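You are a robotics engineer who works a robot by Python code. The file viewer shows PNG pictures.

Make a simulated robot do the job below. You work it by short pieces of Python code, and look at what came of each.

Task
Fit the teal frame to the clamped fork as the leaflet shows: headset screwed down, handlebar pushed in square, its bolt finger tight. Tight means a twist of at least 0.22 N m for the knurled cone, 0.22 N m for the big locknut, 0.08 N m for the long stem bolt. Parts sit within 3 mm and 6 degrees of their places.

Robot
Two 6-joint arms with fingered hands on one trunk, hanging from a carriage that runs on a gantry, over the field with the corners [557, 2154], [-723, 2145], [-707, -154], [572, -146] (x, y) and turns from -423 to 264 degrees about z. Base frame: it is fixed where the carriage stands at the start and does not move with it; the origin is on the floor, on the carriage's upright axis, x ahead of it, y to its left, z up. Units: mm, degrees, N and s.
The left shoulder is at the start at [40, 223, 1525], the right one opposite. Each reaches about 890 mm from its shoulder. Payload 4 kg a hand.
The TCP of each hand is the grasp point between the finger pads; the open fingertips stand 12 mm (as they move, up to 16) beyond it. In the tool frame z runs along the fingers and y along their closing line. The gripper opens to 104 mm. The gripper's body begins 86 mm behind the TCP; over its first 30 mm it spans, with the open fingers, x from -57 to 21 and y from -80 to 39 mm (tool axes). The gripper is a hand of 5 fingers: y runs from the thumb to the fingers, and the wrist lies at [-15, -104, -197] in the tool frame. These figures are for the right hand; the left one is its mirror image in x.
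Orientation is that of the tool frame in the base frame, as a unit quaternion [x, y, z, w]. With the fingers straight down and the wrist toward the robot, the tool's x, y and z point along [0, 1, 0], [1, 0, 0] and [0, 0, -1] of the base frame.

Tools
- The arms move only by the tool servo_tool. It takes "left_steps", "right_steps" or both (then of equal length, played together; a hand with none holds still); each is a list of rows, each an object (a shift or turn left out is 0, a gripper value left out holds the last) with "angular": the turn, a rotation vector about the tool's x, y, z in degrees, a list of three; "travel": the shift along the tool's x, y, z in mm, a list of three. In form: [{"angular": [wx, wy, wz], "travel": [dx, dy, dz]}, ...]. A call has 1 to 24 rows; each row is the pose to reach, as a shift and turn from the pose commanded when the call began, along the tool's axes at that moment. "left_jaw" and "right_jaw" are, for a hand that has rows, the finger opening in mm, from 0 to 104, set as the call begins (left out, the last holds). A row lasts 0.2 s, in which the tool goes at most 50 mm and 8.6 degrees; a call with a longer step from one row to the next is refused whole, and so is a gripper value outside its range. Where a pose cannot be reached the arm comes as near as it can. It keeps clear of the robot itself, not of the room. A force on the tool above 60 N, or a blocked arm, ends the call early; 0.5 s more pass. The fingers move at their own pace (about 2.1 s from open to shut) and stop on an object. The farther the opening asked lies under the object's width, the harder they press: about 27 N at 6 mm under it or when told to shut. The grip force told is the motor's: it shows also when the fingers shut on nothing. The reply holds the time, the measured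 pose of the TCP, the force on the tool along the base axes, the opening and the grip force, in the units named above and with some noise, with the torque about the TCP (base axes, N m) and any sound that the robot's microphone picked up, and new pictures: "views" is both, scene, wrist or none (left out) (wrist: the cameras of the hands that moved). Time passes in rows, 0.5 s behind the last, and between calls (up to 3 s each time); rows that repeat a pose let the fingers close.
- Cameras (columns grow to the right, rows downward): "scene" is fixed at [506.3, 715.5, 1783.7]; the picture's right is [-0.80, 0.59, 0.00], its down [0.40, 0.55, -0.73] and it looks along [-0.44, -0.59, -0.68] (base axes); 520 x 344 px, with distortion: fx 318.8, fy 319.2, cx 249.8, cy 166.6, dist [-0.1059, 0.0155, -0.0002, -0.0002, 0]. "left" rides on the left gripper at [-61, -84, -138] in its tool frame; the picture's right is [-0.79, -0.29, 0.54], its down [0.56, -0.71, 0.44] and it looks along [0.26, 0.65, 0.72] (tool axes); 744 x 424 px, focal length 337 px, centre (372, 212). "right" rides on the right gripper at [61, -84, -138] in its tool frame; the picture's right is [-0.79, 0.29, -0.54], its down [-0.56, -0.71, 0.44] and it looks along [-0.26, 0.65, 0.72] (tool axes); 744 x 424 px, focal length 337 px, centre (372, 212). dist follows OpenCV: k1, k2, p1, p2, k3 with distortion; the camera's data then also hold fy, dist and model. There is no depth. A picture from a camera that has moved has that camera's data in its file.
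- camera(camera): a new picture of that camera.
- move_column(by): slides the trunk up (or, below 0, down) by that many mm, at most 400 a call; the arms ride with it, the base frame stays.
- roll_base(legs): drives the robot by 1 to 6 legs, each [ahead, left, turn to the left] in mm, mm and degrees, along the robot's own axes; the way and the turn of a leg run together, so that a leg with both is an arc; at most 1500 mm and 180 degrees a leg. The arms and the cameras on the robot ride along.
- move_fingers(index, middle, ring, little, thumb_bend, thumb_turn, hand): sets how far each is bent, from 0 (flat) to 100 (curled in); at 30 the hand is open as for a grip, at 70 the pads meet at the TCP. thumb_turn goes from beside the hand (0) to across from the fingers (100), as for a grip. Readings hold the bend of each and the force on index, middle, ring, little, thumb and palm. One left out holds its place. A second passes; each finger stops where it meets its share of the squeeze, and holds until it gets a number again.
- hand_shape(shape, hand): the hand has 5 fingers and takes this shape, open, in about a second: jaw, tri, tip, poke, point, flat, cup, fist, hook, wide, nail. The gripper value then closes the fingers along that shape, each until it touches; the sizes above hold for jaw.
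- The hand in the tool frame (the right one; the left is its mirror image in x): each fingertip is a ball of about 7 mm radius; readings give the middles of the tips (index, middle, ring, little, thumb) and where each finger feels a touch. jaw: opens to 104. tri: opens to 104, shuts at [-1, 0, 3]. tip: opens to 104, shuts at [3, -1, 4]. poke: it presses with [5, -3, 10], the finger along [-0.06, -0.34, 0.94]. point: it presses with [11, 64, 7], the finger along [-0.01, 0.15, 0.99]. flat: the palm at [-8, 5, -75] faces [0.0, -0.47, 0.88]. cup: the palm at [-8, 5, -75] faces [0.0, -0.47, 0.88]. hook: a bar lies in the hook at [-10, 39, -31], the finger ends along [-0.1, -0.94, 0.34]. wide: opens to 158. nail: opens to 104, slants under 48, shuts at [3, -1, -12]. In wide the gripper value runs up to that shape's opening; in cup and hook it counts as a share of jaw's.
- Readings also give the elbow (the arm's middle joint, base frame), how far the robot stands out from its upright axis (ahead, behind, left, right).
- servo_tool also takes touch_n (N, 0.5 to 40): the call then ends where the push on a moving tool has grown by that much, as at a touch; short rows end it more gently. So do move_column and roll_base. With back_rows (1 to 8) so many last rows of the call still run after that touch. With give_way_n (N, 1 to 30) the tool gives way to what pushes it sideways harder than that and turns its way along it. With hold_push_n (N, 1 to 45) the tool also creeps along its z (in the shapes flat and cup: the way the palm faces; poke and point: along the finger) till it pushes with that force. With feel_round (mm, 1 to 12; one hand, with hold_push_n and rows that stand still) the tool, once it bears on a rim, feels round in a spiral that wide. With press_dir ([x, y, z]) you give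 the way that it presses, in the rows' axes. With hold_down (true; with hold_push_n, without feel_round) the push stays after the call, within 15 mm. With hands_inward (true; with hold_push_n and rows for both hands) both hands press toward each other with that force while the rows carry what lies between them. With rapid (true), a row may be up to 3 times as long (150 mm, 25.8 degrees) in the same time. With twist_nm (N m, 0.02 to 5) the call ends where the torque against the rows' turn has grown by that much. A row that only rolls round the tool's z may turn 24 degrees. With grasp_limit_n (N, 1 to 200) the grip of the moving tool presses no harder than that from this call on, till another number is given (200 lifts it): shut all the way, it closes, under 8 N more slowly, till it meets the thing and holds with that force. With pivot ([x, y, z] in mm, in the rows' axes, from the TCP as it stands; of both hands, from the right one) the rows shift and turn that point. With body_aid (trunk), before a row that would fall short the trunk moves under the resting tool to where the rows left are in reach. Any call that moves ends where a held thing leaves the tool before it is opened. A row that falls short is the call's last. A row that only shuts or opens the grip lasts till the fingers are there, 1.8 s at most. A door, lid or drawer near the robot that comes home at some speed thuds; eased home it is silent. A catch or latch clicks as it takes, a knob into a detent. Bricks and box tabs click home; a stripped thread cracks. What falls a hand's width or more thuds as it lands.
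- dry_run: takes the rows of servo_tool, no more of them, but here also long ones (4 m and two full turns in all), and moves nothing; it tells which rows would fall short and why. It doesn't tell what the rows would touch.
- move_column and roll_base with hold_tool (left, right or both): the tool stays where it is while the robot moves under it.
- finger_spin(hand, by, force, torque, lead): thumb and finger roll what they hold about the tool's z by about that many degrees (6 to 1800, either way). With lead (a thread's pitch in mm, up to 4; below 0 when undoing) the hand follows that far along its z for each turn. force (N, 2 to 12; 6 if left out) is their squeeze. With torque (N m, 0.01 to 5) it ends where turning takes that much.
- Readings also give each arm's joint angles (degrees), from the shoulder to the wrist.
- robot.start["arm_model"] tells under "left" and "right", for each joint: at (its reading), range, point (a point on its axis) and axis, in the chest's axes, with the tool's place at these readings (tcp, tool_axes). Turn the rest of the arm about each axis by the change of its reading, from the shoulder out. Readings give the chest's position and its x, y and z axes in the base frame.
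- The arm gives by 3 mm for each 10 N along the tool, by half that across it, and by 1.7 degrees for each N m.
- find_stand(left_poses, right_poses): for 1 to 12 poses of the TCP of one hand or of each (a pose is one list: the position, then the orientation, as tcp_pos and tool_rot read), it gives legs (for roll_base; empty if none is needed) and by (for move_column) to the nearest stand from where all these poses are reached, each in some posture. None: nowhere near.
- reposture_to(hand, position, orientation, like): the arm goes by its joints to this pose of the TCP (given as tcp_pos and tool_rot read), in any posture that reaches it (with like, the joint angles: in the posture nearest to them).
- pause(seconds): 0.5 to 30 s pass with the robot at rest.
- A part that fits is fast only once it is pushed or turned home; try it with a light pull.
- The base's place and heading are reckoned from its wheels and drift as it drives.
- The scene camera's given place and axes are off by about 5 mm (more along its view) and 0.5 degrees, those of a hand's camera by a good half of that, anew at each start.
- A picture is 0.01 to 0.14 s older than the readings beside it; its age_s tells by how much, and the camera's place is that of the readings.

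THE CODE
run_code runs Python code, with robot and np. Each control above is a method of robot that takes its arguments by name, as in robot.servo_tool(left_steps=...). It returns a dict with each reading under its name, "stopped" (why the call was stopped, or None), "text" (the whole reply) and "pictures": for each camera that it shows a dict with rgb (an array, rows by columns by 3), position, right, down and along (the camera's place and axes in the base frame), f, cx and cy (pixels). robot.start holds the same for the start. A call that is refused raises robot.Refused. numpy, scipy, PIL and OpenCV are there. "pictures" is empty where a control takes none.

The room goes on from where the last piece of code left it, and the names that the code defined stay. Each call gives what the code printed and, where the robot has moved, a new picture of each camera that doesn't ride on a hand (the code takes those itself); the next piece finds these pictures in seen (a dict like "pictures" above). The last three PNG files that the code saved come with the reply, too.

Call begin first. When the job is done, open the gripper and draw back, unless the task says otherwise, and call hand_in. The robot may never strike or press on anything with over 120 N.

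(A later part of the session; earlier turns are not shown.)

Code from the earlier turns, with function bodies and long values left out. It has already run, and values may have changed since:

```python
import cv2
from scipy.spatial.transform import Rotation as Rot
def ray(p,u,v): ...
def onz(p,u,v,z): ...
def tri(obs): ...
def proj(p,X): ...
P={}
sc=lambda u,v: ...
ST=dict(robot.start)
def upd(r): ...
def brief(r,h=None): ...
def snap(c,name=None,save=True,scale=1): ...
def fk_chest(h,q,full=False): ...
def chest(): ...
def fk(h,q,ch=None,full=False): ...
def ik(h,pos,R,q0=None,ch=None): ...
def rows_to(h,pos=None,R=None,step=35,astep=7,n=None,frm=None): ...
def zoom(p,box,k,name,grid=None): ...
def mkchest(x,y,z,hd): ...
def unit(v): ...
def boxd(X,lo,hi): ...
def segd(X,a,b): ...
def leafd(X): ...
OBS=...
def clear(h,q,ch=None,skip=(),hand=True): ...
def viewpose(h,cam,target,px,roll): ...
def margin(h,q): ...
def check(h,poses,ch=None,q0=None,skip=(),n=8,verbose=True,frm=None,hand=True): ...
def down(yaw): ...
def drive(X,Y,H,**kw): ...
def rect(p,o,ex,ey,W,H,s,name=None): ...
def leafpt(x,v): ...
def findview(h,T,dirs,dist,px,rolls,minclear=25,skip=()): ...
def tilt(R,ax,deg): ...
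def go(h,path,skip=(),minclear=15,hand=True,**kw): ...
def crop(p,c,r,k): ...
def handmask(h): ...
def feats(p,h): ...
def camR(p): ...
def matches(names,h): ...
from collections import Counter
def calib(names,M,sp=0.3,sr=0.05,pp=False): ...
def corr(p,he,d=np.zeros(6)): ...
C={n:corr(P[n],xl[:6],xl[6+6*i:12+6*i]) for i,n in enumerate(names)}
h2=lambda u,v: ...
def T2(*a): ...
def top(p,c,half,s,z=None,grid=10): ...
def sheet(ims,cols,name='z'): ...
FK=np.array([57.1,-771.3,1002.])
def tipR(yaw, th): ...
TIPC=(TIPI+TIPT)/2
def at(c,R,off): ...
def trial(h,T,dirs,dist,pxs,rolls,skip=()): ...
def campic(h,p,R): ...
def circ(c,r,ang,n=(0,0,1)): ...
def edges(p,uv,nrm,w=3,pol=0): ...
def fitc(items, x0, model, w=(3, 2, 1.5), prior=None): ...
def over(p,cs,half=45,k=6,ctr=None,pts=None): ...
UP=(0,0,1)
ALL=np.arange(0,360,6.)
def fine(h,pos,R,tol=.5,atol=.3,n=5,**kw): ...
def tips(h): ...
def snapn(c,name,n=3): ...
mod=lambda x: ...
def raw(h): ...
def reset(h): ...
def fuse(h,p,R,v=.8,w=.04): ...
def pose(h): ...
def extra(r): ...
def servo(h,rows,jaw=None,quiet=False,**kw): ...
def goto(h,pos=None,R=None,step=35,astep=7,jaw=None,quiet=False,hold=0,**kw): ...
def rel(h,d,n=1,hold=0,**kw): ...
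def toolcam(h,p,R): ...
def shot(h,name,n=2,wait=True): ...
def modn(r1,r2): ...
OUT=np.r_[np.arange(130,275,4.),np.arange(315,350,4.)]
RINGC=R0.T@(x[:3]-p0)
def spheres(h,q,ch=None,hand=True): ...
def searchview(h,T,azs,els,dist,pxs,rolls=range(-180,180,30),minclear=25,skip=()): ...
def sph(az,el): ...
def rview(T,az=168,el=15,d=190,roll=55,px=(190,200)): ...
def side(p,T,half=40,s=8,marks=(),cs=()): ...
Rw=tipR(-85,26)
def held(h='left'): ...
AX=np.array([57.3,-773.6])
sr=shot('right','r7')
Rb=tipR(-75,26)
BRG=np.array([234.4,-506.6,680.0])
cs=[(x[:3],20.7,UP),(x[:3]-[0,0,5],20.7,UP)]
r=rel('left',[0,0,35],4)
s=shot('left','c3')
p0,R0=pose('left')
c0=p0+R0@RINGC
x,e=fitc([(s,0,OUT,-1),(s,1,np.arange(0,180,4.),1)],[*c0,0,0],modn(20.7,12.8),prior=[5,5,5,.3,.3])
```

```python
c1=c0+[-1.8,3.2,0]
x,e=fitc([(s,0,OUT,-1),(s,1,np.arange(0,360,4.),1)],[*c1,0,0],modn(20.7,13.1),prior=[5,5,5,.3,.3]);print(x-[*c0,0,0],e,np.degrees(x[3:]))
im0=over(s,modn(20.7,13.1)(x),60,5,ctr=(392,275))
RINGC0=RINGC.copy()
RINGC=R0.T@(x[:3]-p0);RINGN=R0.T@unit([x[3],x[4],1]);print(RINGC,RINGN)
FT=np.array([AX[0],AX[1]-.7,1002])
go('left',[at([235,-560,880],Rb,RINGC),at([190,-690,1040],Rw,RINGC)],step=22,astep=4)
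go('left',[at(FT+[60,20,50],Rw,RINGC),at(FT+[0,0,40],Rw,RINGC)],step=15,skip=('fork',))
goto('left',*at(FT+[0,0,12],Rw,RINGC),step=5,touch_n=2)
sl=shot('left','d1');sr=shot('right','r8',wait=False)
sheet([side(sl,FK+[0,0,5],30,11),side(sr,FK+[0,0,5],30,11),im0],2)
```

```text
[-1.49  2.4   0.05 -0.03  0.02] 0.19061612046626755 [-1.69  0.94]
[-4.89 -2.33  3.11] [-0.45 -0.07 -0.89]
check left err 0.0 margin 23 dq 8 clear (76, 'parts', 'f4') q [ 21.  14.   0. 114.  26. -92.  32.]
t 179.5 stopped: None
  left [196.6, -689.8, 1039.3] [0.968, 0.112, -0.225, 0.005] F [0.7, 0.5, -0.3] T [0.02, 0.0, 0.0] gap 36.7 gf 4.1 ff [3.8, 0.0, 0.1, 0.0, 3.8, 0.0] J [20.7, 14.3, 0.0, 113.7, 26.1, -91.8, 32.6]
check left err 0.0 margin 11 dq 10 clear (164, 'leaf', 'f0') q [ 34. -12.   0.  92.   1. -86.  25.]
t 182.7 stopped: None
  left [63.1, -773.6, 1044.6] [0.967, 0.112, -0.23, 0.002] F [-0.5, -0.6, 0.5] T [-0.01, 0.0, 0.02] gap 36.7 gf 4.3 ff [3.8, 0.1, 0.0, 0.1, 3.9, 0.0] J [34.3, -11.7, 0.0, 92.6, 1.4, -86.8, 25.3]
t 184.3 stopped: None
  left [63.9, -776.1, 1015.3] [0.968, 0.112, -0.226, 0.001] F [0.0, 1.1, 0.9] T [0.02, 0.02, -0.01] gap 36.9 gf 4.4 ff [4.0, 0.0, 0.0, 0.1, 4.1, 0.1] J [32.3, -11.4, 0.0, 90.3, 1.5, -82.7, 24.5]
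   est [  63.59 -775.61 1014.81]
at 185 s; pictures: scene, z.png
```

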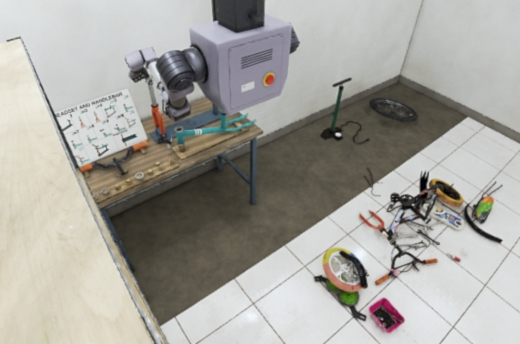

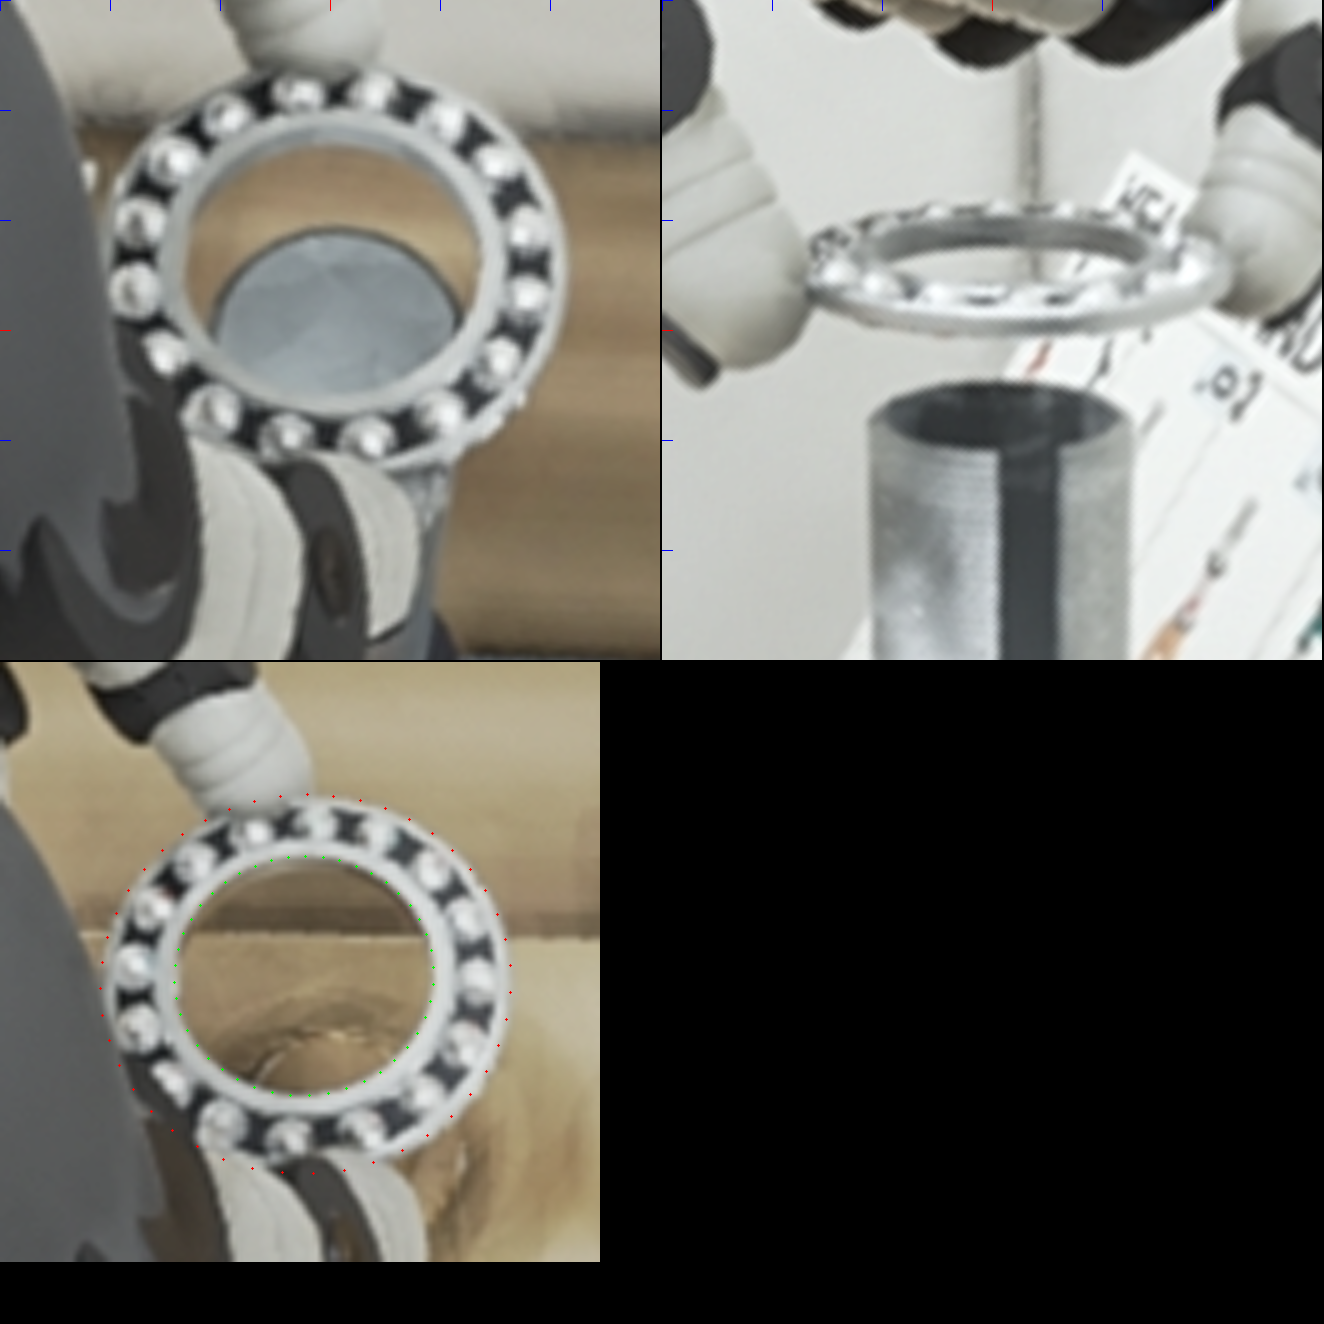

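```python
rel('left',[-.2,1.6,0],1,quiet=True)
rel('left',[0,0,-6],3,touch_n=2,quiet=True)
sl=shot('left','d2');sr=shot('right','r9',wait=False)
sheet([side(sl,FK+[0,0,5],30,11),side(sr,FK+[0,0,5],30,11)],2)
```

```text
at 187 s; pictures: scene, z.png
```

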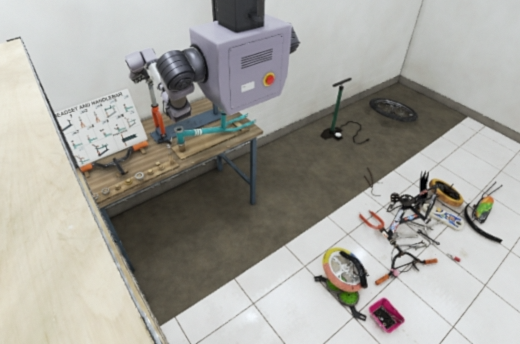

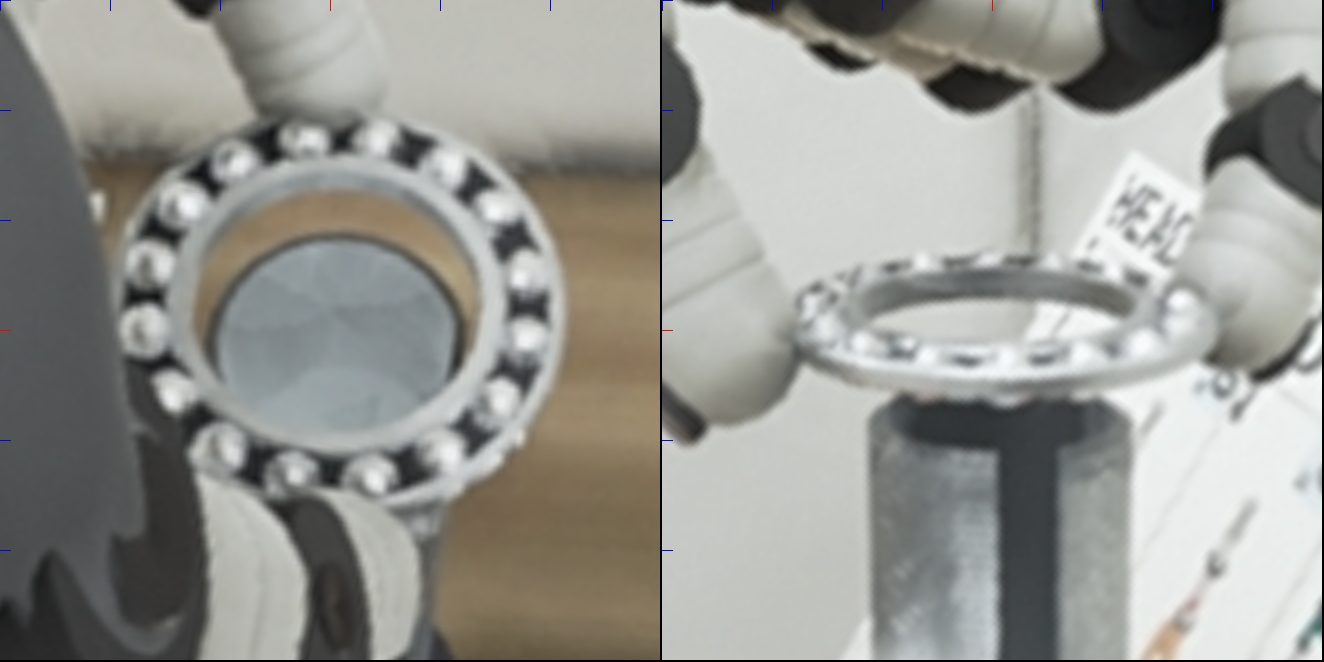

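```python
r=rel('left',[0,0,-24],14,touch_n=1.8)
if not r['stopped']:
    r=rel('left',[0,-.4,-45],14,touch_n=1.8)
print(r.get('left_touch'))
sl=shot('left','d3');sr=shot('right','r10',wait=False)
c,n=held();print(c,n,ST['left_ft_force'])
sheet([side(sl,c,40,8),side(sr,c,40,8)],2)
```

```text
t 189.8 stopped: None
  left [64.5, -773.7, 985.1] [0.968, 0.113, -0.226, 0.002] F [-1.1, 0.1, -0.2] T [-0.02, -0.02, -0.01] gap 37.6 gf 4.5 ff [3.9, 0.0, 0.1, 0.0, 3.9, 0.1] J [30.0, -11.1, 0.0, 88.1, 1.9, -78.2, 23.9]
   est [  63.29 -774.09  985.29]
t 193.0 stopped: None
  left [62.8, -774.6, 940.1] [0.968, 0.112, -0.226, 0.002] F [-0.3, -0.1, 0.5] T [0.0, 0.02, 0.01] gap 37.9 gf 4.0 ff [3.3, 0.0, 0.0, 0.0, 3.4, 0.0] J [27.6, -10.5, 0.0, 83.4, 2.6, -71.3, 23.1]
   est [  63.15 -774.52  940.24]
[[-6.6, 17.8, 3.7], None, None, None, [-0.3, -20.7, 1.5]]
[  56.79 -773.27  939.84] [-0.02  0.02  1.  ] [-0.7, -0.8, -1.0]
at 194 s; pictures: scene, z.png
```

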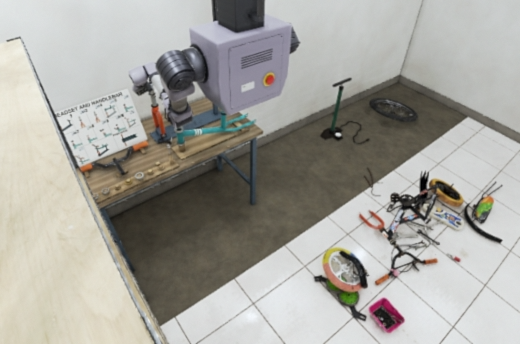

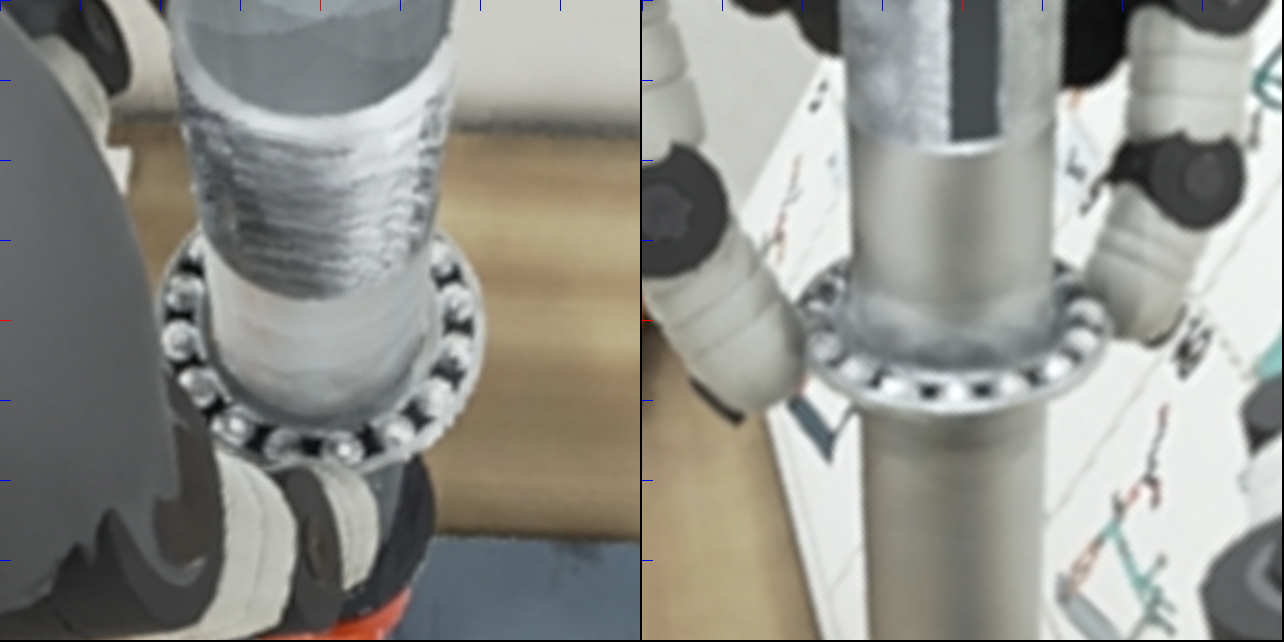

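```python
r=rel('left',[0,-.4,-50],14,touch_n=2)
if not r['stopped']: r=rel('left',[0,0,-20],14,touch_n=1.8)
print(r.get('left_touch'))
sl=shot('left','d4');sr=shot('right','r11',wait=False)
c,n=held();print(c,n,ST['left_ft_force'])
sheet([side(sl,c,40,8),side(sr,c,40,8)],2)
```

```text
t 196.8 stopped: None
  left [63.8, -775.0, 889.6] [0.968, 0.112, -0.226, 0.002] F [-0.2, 0.8, 0.5] T [-0.01, 0.0, 0.01] gap 36.8 gf 4.2 ff [3.7, 0.0, 0.0, 0.0, 3.9, 0.1] J [26.0, -9.5, 0.0, 76.8, 4.0, -63.1, 22.1]
   est [  63.18 -774.8   890.16]
t 200.3 stopped: stopped in row 14 (left hand): the force on the tool changed by as much as was asked; the commanded pose now lies on the row's line, as far along as the tool got
  left [63.9, -775.0, 873.3] [0.968, 0.112, -0.226, 0.002] F [0.4, 0.6, 1.6] T [0.01, 0.05, 0.01] gap 36.6 gf 5.9 ff [4.0, 0.0, 0.1, 0.0, 4.6, 0.0] J [25.8, -9.2, 0.0, 74.0, 4.4, -60.1, 21.8]
   est [  63.18 -774.8   873.3 ]
   >> ["stopped in row 14 (left hand): the force on the tool changed by as much as was asked; the commanded pose now lies on the row's line, as far along as the tool got"]
[[-7.1, 16.8, 3.9], None, None, None, [-1.0, -22.7, 2.7]]
[  57.38 -773.95  872.38] [-0.02  0.02  1.  ] [0.0, 0.9, 2.2]
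at 201 s; pictures: scene, z.png
```

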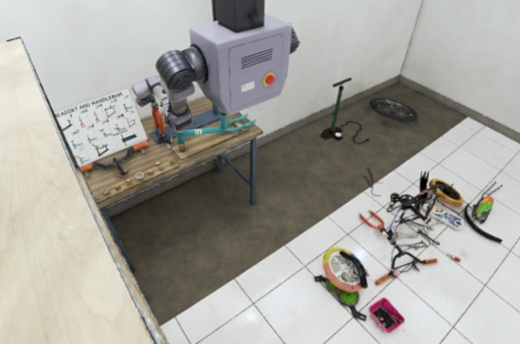

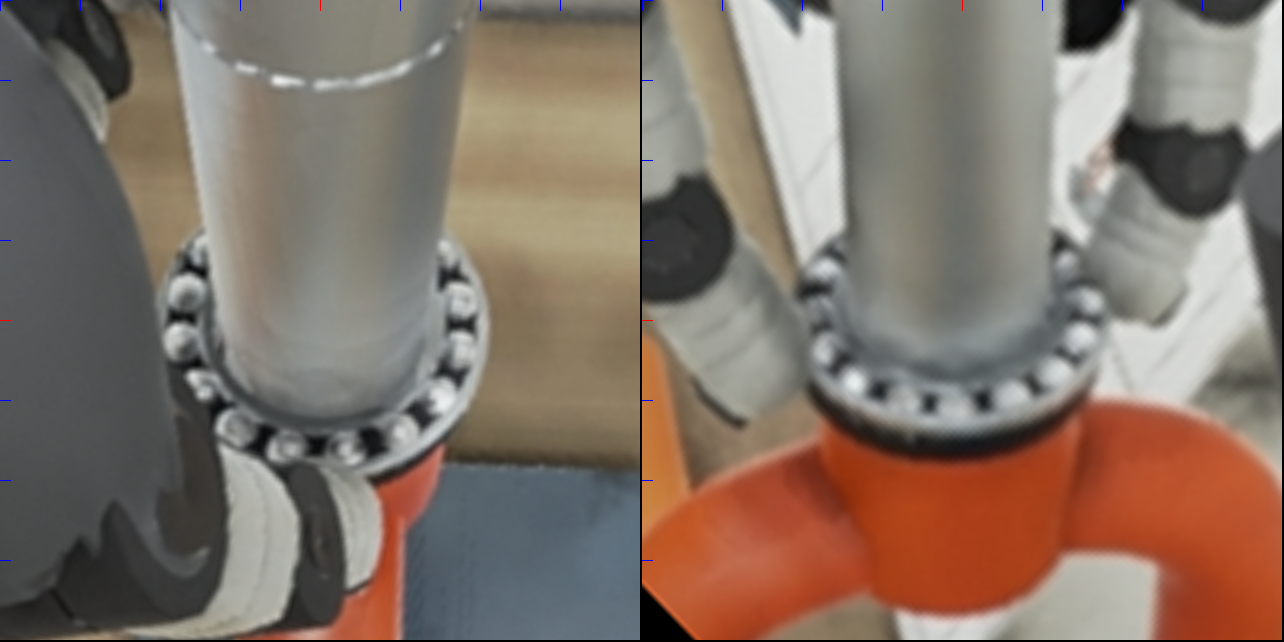

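```python
servo('left',[{}]*6,jaw=58,quiet=True)
r=rel('left',[0,0,12],3,touch_n=3,quiet=True)
r=rel('left',[70,8,10],6,touch_n=3,quiet=True)
go('left',[at([220,-680,960],Rw,TIPC)])
sr=shot('right','r12');im0=side(sr,[57,-773,870],40,8)
p0,R0=pose('right')
go('right',[(p0+[-90,20,40],R0),([-200,-640,980],down(-70))],step=25,astep=5)
shot('right','f1')
go('right',[([-220,-520,900],down(-95))],step=25,astep=5)
shot('right','f2')
go('right',[([-400,-560,900],down(-90))],step=25,astep=5)
shot('right','f3')
sheet([C['f1']['rgb'],C['f2']['rgb'],C['f3']['rgb'],im0[100:524]],2)
```

```text
check left err 0.0 margin 27 dq 10 clear (83, 'fork', 'f0') q [ 12.  18.   0. 108.  29. -78.  30.]
t 208.8 stopped: None
  left [226.2, -681.3, 961.3] [0.968, 0.112, -0.224, 0.004] F [0.0, -0.1, -0.5] T [0.02, -0.02, -0.02] gap 58.2 gf 0.1 ff [0.1, 0.0, 0.0, 0.1, 0.0, 0.1] J [12.6, 18.7, 0.0, 107.7, 29.7, -78.3, 29.5]
check right err 5.0 margin 0 dq 14 clear (97, 'fork', 'f4') q [ 15. -23.   0. 113.  -9. -93. -24.]
Traceback (most recent call last):
  File "code57", line 8, in <module>
    go('right',[(p0+[-90,20,40],R0),([-200,-640,980],down(-70))],step=25,astep=5)
    ~~^^^^^^^^^^^^^^^^^^^^^^^^^^^^^^^^^^^^^^^^^^^^^^^^^^^^^^^^^^^^^^^^^^^^^^^^^^^
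  File "code16", line 6, in go
    if e>1.5 or w[0]<minclear: raise RuntimeError('path not ok')
                               ^^^^^^^^^^^^^^^^^^^^^^^^^^^^^^^^^
RuntimeError: path not ok
at 209 s; pictures: scene
```

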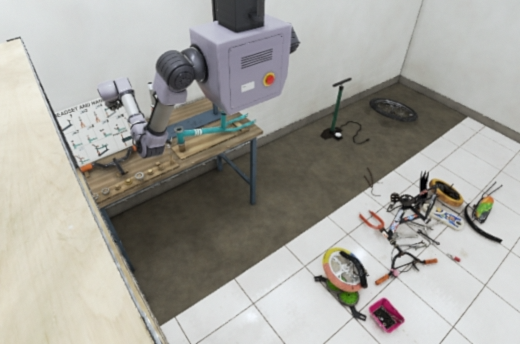

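```python
go('right',[(p0+[-90,20,40],R0),([-230,-640,980],down(-70))],step=25,astep=5)
shot('right','f1')
go('right',[([-260,-520,910],down(-90))],step=25,astep=5)
shot('right','f2')
go('right',[([-440,-560,900],down(-90))],step=25,astep=5)
shot('right','f3')
sheet([C['f1']['rgb'],C['f2']['rgb'],C['f3']['rgb'],im0[100:524]],2)
```

```text
check right err 0.0 margin 5 dq 14 clear (97, 'fork', 'f4') q [ 15. -18.   0. 115.  -5. -95. -23.]
   >> ["right hand out of reach, approached as far as the arm can: row 11 (row 11: the arm would meet the robot's body; short by 14.0 mm and 4.0 degrees)"]
   >> ["right hand out of reach, approached as far as the arm can: row 1 (row 1: the arm would meet the robot's body; short by 15.0 mm and 5.0 degrees)"]
   >> ["right hand out of reach, approached as far as the arm can: row 1 (row 1: the arm would meet the robot's body; short by 13.0 mm and 5.0 degrees)"]
t 213.8 stopped: None
  right [-200.5, -670.5, 980.2] [0.978, 0.171, 0.119, -0.009] F [-0.2, -0.2, -0.3] T [0.02, -0.01, -0.01] gap 0.0 gf 0.1 ff [0.0, 0.0, 0.0, 0.1, 0.0, 0.1] J [19.6, -11.8, 0.0, 108.3, 11.1, -94.3, -10.1]
check right err 8.6 margin 0 dq 8 clear (110, 'frame', 'f4') q [-11. -23.   0. 128. -15. -79. -14.]
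Traceback (most recent call last):
  File "code58", line 4, in <module>
    go('right',[([-260,-520,910],down(-90))],step=25,astep=5)
    ~~^^^^^^^^^^^^^^^^^^^^^^^^^^^^^^^^^^^^^^^^^^^^^^^^^^^^^^^
  File "code16", line 6, in go
    if e>1.5 or w[0]<minclear: raise RuntimeError('path not ok')
                               ^^^^^^^^^^^^^^^^^^^^^^^^^^^^^^^^^
RuntimeError: path not ok
at 214 s; pictures: scene
```

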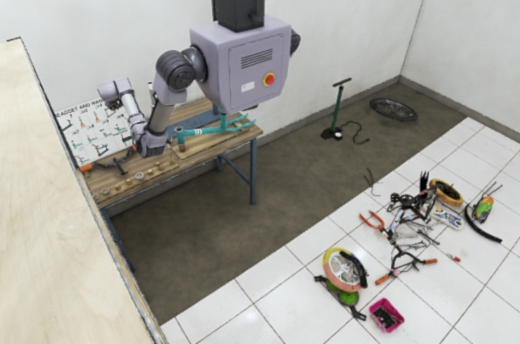

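```python
print(clear('left',ST['left_joint angles'],mkchest(58,-132,1400,-90)),clear('right',ST['right_joint angles'],mkchest(58,-132,1400,-90)))
r=upd(robot.move_column(by=70))
drive(52,-133,ST['robot x, y, heading'][2])
upd(robot.pause(seconds=.5))
for h in('left','right'): reset(h)
brief(ST);print(ST['chest position'],ST['chest axes'])
shot('right','f1')
go('right',[([-150,-540,910],down(-85))],step=25,astep=5)
shot('right','f2')
go('right',[([-330,-560,900],down(-90))],step=25,astep=5)
shot('right','f3')
go('right',[([-370,-720,990],down(-80))],step=25,astep=5)
shot('right','f4')
sheet([C['f%d'%i]['rgb'] for i in(1,2,3,4)],2)
```

```text
(59, 'shelf', 'upper') (142, 'fork', 'f4')
base [58.8, -130.7, -89.4] None [59.4, -133.0, 1399.2]
t 218.0 stopped: None
  left [360.1, -680.4, 1031.4] [0.968, 0.111, -0.225, 0.002] F [0.0, 0.4, -0.3] T [-0.01, -0.06, 0.04] gap 58.2 gf 0.0 ff [0.1, 0.0, 0.1, 0.0, 0.1, 0.0] J [12.6, 18.6, 0.0, 107.6, 29.7, -78.4, 29.4]
  right [-64.3, -671.0, 1051.5] [0.978, 0.171, 0.12, -0.009] F [-0.2, 0.5, 0.5] T [0.02, 0.0, 0.01] gap 0.0 gf 0.0 ff [0.1, 0.0, 0.0, 0.0, 0.0, 0.0] J [19.7, -11.8, 0.0, 108.2, 11.1, -94.3, -10.0]
[59.9, -133.0, 1399.2] [[0.0068, -1.0, 0.0], [1.0, 0.0068, 0.0], [0.0, 0.0, 1.0]]
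check right err 0.0 margin 10 dq 7 clear (139, 'frame', 'f3') q [-12. -12.   0. 117.  -6. -68. -11.]
   >> ["right hand out of reach, approached as far as the arm can: row 1 (row 1: the arm would meet the robot's body; short by 23.0 mm and 2.0 degrees)"]
   >> ["right hand out of reach, approached as far as the arm can: row 1 (row 1: the arm would meet the robot's body; short by 25.0 mm and 2.0 degrees)"]
   >> ["right hand out of reach, approached as far as the arm can: row 1 (row 1: the arm would meet the robot's body; short by 23.0 mm and 2.0 degrees)"]
t 219.4 stopped: None
  right [-64.4, -671.1, 1051.6] [0.978, 0.171, 0.12, -0.009] F [-0.2, 0.9, 0.0] T [-0.03, 0.03, 0.0] gap 0.0 gf 0.1 ff [0.0, 0.0, 0.1, 0.0, 0.0, 0.1] J [19.7, -11.8, 0.0, 108.2, 11.1, -94.3, -10.0]
check right err 0.0 margin 15 dq 6 clear (97, 'frame', 'f4') q [-13.  27.   0. 109.  20. -58.  11.]
t 223.0 stopped: None
  right [-333.4, -565.3, 899.8] [1.0, 0.0, -0.001, -0.001] F [0.7, -0.2, -0.3] T [0.04, 0.01, 0.02] gap 0.0 gf 0.0 ff [0.0, 0.0, 0.0, 0.0, 0.1, 0.1] J [-11.5, 27.3, 0.0, 107.8, 20.9, -58.0, 9.9]
check right err 0.0 margin 39 dq 9 clear (105, 'rest', 'f4') q [ 22.  27.   0.  86.  34. -72. -12.]
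t 225.5 stopped: None
  right [-370.2, -718.5, 990.6] [0.996, 0.089, 0.001, -0.001] F [-0.2, -0.5, 0.0] T [-0.04, 0.0, -0.02] gap 0.0 gf 0.1 ff [0.1, 0.1, 0.0, 0.0, 0.0, 0.0] J [21.8, 27.3, 0.0, 85.4, 34.3, -71.7, -12.0]
at 226 s; pictures: scene, z.png
```

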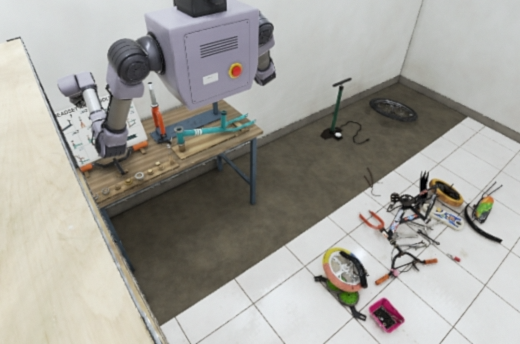

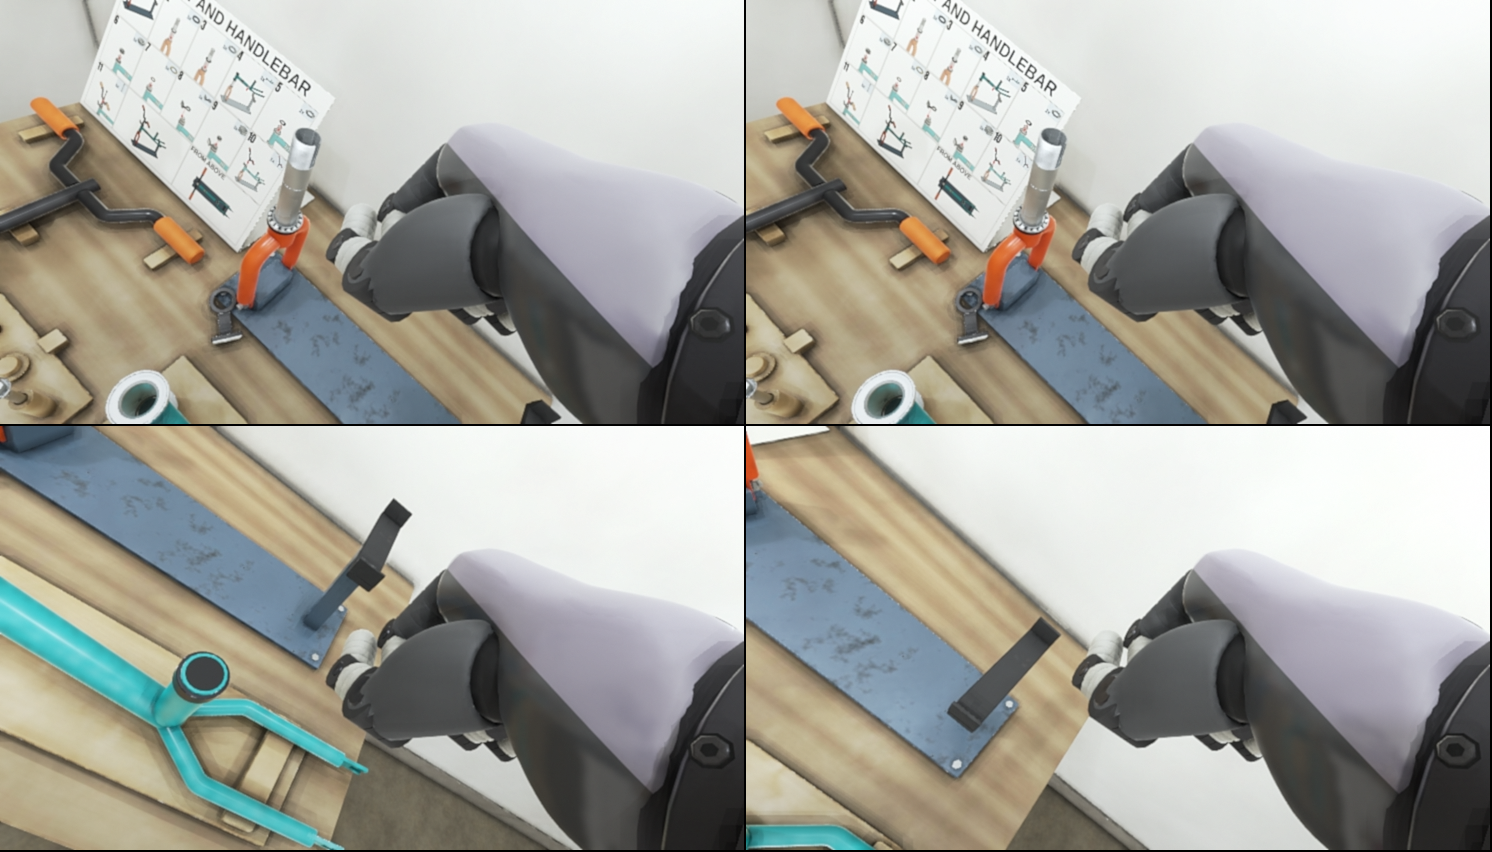

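```python
def dry(h,path):
    p0,R0=pose(h);rows=[{'travel':(R0.T@(np.array(p,float)-p0)).tolist(),'angular':np.degrees(Rot.from_matrix(R0.T@R).as_rotvec()).tolist()} for p,R in path]
    r=robot.dry_run(**{h+'_steps':rows});return r['text']
print(dry('right',[([-200,-600,950],down(-90)),([-150,-582,780],down(-90))]))
print(dry('right',[([-200,-600,950],down(-90)),([-180,-582,780],down(-90))]))
go('right',[([-220,-660,980],down(-60))],step=25,astep=5);shot('right','f5')
go('right',[([-200,-500,880],down(-70))],step=25,astep=5);shot('right','f6')
go('right',[([-300,-440,830],down(-75))],step=25,astep=5);shot('right','f7')
go('right',[([-130,-600,900],down(-50))],step=25,astep=5);shot('right','f8')
sheet([C['f%d'%i]['rgb'] for i in(5,6,7,8)],2)
```

```text
every row is in reach
right fingertips at the last pose, as now bent (base frame): [[-143.0, -576.0, 839.0], [-160.0, -575.0, 838.0], [-176.0, -572.0, 844.0], [-192.0, -571.0, 848.0], [-130.0, -600.0, 802.0]]
every row is in reach
right fingertips at the last pose, as now bent (base frame): [[-173.0, -576.0, 838.0], [-190.0, -575.0, 838.0], [-206.0, -572.0, 844.0], [-222.0, -571.0, 848.0], [-160.0, -600.0, 802.0]]
check right err 0.0 margin 32 dq 6 clear (139, 'rest', 'f4') q [ 12.  13.   0. 105.  30. -83. -23.]
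t 227.8 stopped: None
  right [-216.9, -657.2, 980.9] [0.966, 0.257, 0.0, 0.0] F [-0.5, -0.9, -0.1] T [0.02, -0.02, -0.01] gap 0.0 gf 0.0 ff [0.1, 0.1, 0.0, 0.0, 0.1, 0.0] J [12.2, 12.7, 0.0, 105.3, 29.3, -83.2, -22.9]
check right err 0.0 margin 25 dq 8 clear (105, 'frame', 'f3') q [-19.   7.   0. 119.  18. -64. -18.]
t 230.4 stopped: None
  right [-202.4, -501.4, 882.4] [0.984, 0.176, 0.0, 0.002] F [0.3, -0.5, -0.3] T [-0.02, 0.0, 0.05] gap 0.0 gf 0.1 ff [0.0, 0.0, 0.0, 0.0, 0.0, 0.1] J [-19.1, 8.0, 0.0, 118.8, 18.3, -63.6, -17.6]
check right err 0.0 margin 27 dq 8 clear (97, 'frame', 'f3') q [-32.  27.   0. 112.  28. -41.  -7.]
t 232.6 stopped: None
  right [-296.8, -441.7, 828.9] [0.991, 0.131, 0.001, 0.002] F [-0.6, -0.5, 0.0] T [0.0, 0.0, -0.02] gap 0.0 gf 0.0 ff [0.0, 0.0, 0.0, 0.1, 0.1, 0.0] J [-31.4, 26.8, 0.0, 111.3, 28.0, -41.0, -7.6]
check right err 0.0 margin 21 dq 8 clear (79, 'frame', 'f3') q [  2.  -2.   0. 105.  22. -78. -39.]
t 235.6 stopped: None
  right [-132.4, -598.9, 902.7] [0.939, 0.343, 0.0, 0.001] F [-0.1, 0.0, 0.0] T [0.02, -0.01, 0.02] gap 0.0 gf 0.2 ff [0.1, 0.1, 0.0, 0.1, 0.0, 0.1] J [2.4, -1.2, 0.0, 105.3, 22.0, -78.6, -38.7]
at 236 s; pictures: scene, z.png
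```

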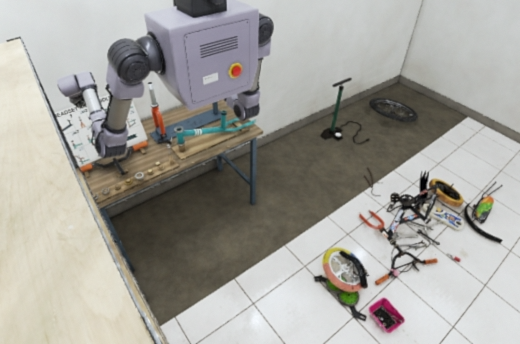

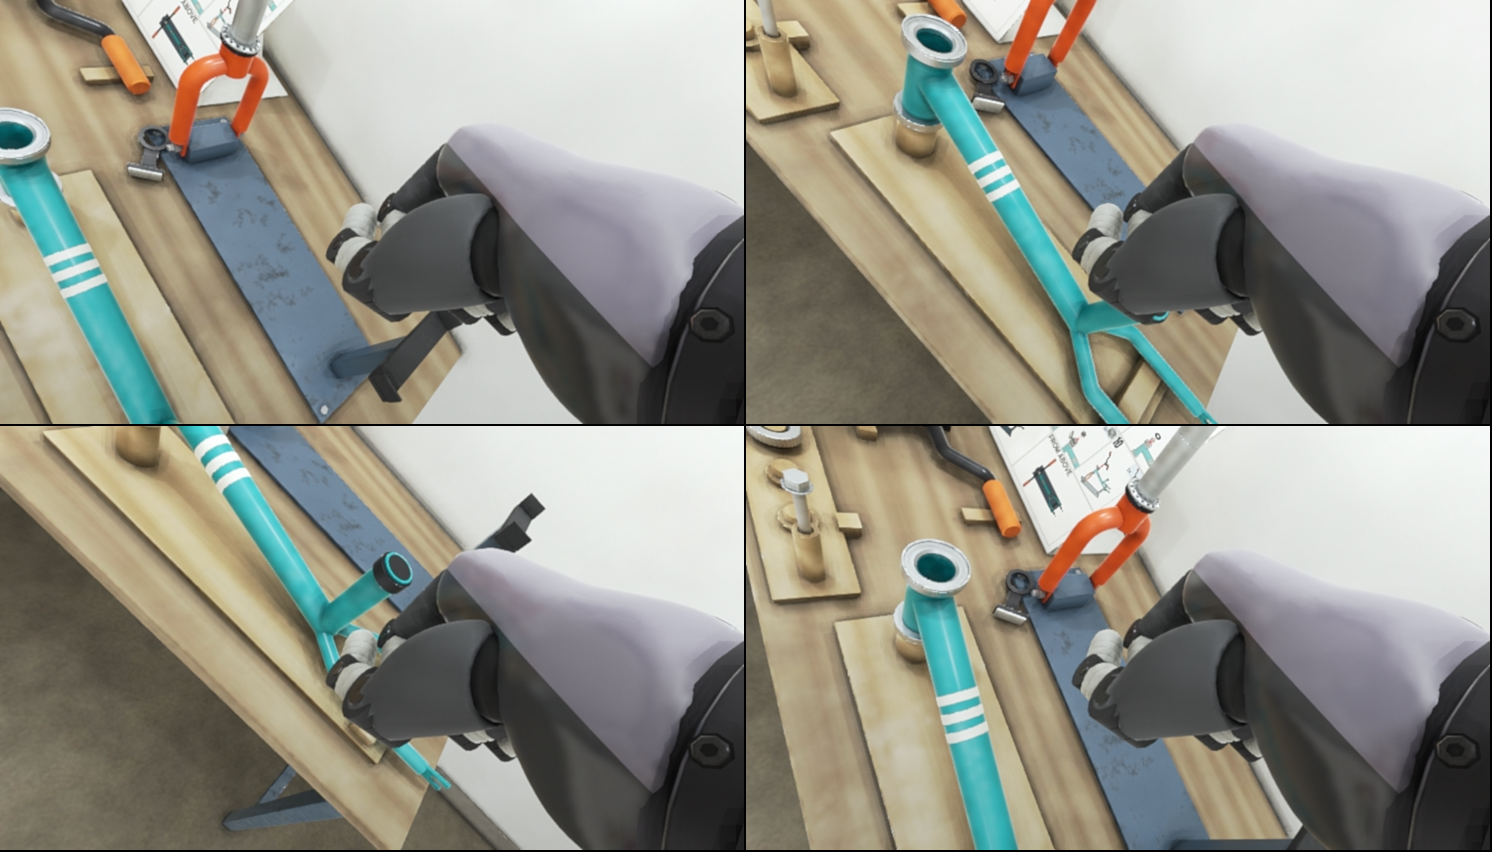

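```python
go('left',[([290,-690,1000],down(-125))],step=25,astep=5);shot('left','g1')
go('left',[([260,-640,860],down(-130))],step=25,astep=5);shot('left','g2')
go('left',[([270,-720,880],tilt(down(-120),'y',-20))],step=25,astep=5);shot('left','g3')
HAND={}
for n in ['f1','f3','f4','f5','f6','f7','f8']: HAND[n]='right'
for n in ['g1','g2','g3']: HAND[n]='left'
OLD=['l5','lf2','lg0','lg1','lg2','s1','s2','s3','s4','s5','s6','s7','b1','b4','d4','r1','r5']
for n in OLD: HAND[n]='right' if n[0]=='r' else 'left'
NOM={}
for n,h in HAND.items():
    if 'tool' in C[n] and 'rawpic' in C[n]: q=campic(h,*C[n]['tool']);q['rgb']=C[n]['rgb'];q['filt']=True
    else: q=dict(P[n]);q['cx']=371.5;q['cy']=211.5
    NOM[n]=q
FE={n:feats(NOM[n],HAND[n]) for n in NOM}
def match2(ns,tol=7):
    bf=cv2.BFMatcher();M=[]
    for i,a in enumerate(ns):
        for b in ns[i+1:]:
            if np.linalg.norm(NOM[a]['position']-NOM[b]['position'])<25: continue
            out=[]
            for m,n in bf.knnMatch(FE[a][1],FE[b][1],k=2):
                if m.distance<.7*n.distance:
                    ua,ub=FE[a][0][m.queryIdx],FE[b][0][m.trainIdx]
                    X,e=tri([(NOM[a],*ua),(NOM[b],*ub)])
                    if max(e)<tol and 640<X[2]<1020 and -1000<X[1]<-450: out.append((a,b,ua,ub))
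            if len(out)>=6: M+=out[::max(1,len(out)//60)]
    return M
ns=list(NOM);M2=match2(ns);print(len(M2),[(k,v) for k,v in Counter((a,b) for a,b,_,_ in M2).items() if 'f' in k[0][0]+k[1][0] or 'g' in k[0][0]])
sheet([C['g%d'%i]['rgb'] for i in(1,2,3)],2)
```

```text
check left err 0.0 margin 26 dq 12 clear (72, 'shelf', 'upper') q [ 20.   3.   0.  99.  23. -88. -30.]
t 238.8 stopped: None
  left [290.3, -689.3, 998.8] [0.953, -0.302, -0.001, 0.002] F [1.3, -0.2, -0.9] T [-0.01, -0.01, -0.04] gap 58.2 gf 0.2 ff [0.0, 0.1, 0.1, 0.0, 0.1, 0.1] J [20.4, 3.2, 0.0, 99.3, 23.7, -87.9, -29.8]
check left err 0.0 margin 22 dq 6 clear (147, 'bar', 'f0') q [  9.  -1.   0.  90.  24. -71. -43.]
t 241.0 stopped: None
  left [259.2, -638.4, 861.2] [0.941, -0.339, 0.0, -0.003] F [0.1, 0.7, -0.2] T [-0.03, -0.03, 0.01] gap 58.2 gf 0.0 ff [0.0, 0.0, 0.1, 0.0, 0.0, 0.1] J [9.2, -1.0, 0.0, 89.8, 23.1, -71.0, -42.1]
check left err 0.0 margin 26 dq 16 clear (110, 'leaf', 'f3') q [ 29.   6.   0.  63.  42. -71. -32.]
t 243.0 stopped: None
  left [270.0, -720.7, 878.0] [0.95, -0.257, -0.17, -0.046] F [0.1, 0.1, 0.0] T [0.0, -0.01, -0.05] gap 58.2 gf 0.1 ff [0.0, 0.0, 0.0, 0.1, 0.0, 0.0] J [29.6, 6.3, 0.0, 61.8, 42.2, -70.9, -32.7]
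6743 [(('f1', 'f5'), 62), (('f1', 'f6'), 6), (('f1', 'f8'), 67), (('f1', 'g1'), 34), (('f1', 'g2'), 28), (('f1', 'g3'), 51), (('f1', 'l5'), 65), (('f1', 'lf2'), 56), (('f1', 'lg0'), 23), (('f1', 'lg1'), 26), (('f1', 'lg2'), 42), (('f1', 's1'), 13), (('f1', 's2'), 18), (('f1', 's3'), 16), (('f1', 's4'), 66), (('f1', 's5'), 71), (('f1', 's6'), 91), (('f1', 's7'), 115), (('f1', 'b1'), 28), (('f1', 'b4'), 49), (('f1', 'd4'), 56), (('f1', 'r1'), 37), (('f1', 'r5'), 26), (('f3', 'f4'), 20), (('f3', 'f5'), 17), (('f3', 'f6'), 10), (('f3', 'f7'), 13), (('f4', 'f5'), 28), (('f4', 'g1'), 10), (('f4', 's6'), 11), (('f5', 'f6'), 19), (('f5', 'f7'), 9), (('f5', 'f8'), 64), (('f5', 'g1'), 15), (('f5', 'lf2'), 9), (('f5', 'lg2'), 8), (('f5', 's4'), 8), (('f5', 's6'), 25), (('f5', 's7'), 30), (('f5', 'b1'), 9), (('f5', 'b4'), 8), (('f5', 'r1'), 9), (('f6', 'f7'), 9), (('f6', 'f8'), 20), (('f6', 'g1'), 6), (('f6', 's5'), 6), (('f6', 's7'), 6), (('f8', 'g1'), 46), (('f8', 'g2'), 8), (('f8', 'l5'), 10), (('f8', 'lf2'), 25), (('f8', 'lg2'), 25), (('f8', 's4'), 47), (('f8', 's5'), 20), (('f8', 's6'), 47), (('f8', 's7'), 61), (('f8', 'b1'), 19), (('f8', 'r1'), 13), (('g1', 'g2'), 47), (('g1', 'g3'), 72), (('g1', 'l5'), 32), (('g1', 'lf2'), 25), (('g1', 'lg0'), 18), (('g1', 'lg1'), 8), (('g1', 'lg2'), 31), (('g1', 's1'), 48), (('g1', 's3'), 24), (('g1', 's4'), 74), (('g1', 's5'), 40), (('g1', 's6'), 72), (('g1', 's7'), 63), (('g1', 'b1'), 24), (('g1', 'b4'), 6), (('g1', 'd4'), 6), (('g1', 'r5'), 8), (('g2', 'g3'), 94), (('g2', 'l5'), 39), (('g2', 'lg0'), 18), (('g2', 'lg1'), 27), (('g2', 'lg2'), 9), (('g2', 's1'), 39), (('g2', 's2'), 33), (('g2', 's3'), 19), (('g2', 's4'), 28), (('g2', 's5'), 69), (('g2', 's6'), 13), (('g2', 's7'), 8), (('g2', 'b4'), 26), (('g2', 'd4'), 33), (('g2', 'r1'), 17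), (('g2', 'r5'), 8), (('g3', 'l5'), 24), (('g3', 'lf2'), 14), (('g3', 'lg0'), 20), (('g3', 'lg1'), 13), (('g3', 'lg2'), 6), (('g3', 's1'), 22), (('g3', 's2'), 15), (('g3', 's3'), 7), (('g3', 's4'), 24), (('g3', 's5'), 115), (('g3', 's6'), 32), (('g3', 's7'), 17), (('g3', 'b4'), 59), (('g3', 'd4'), 77), (('g3', 'r1'), 9), (('g3', 'r5'), 22)]
at 243 s; pictures: scene, z.png
```

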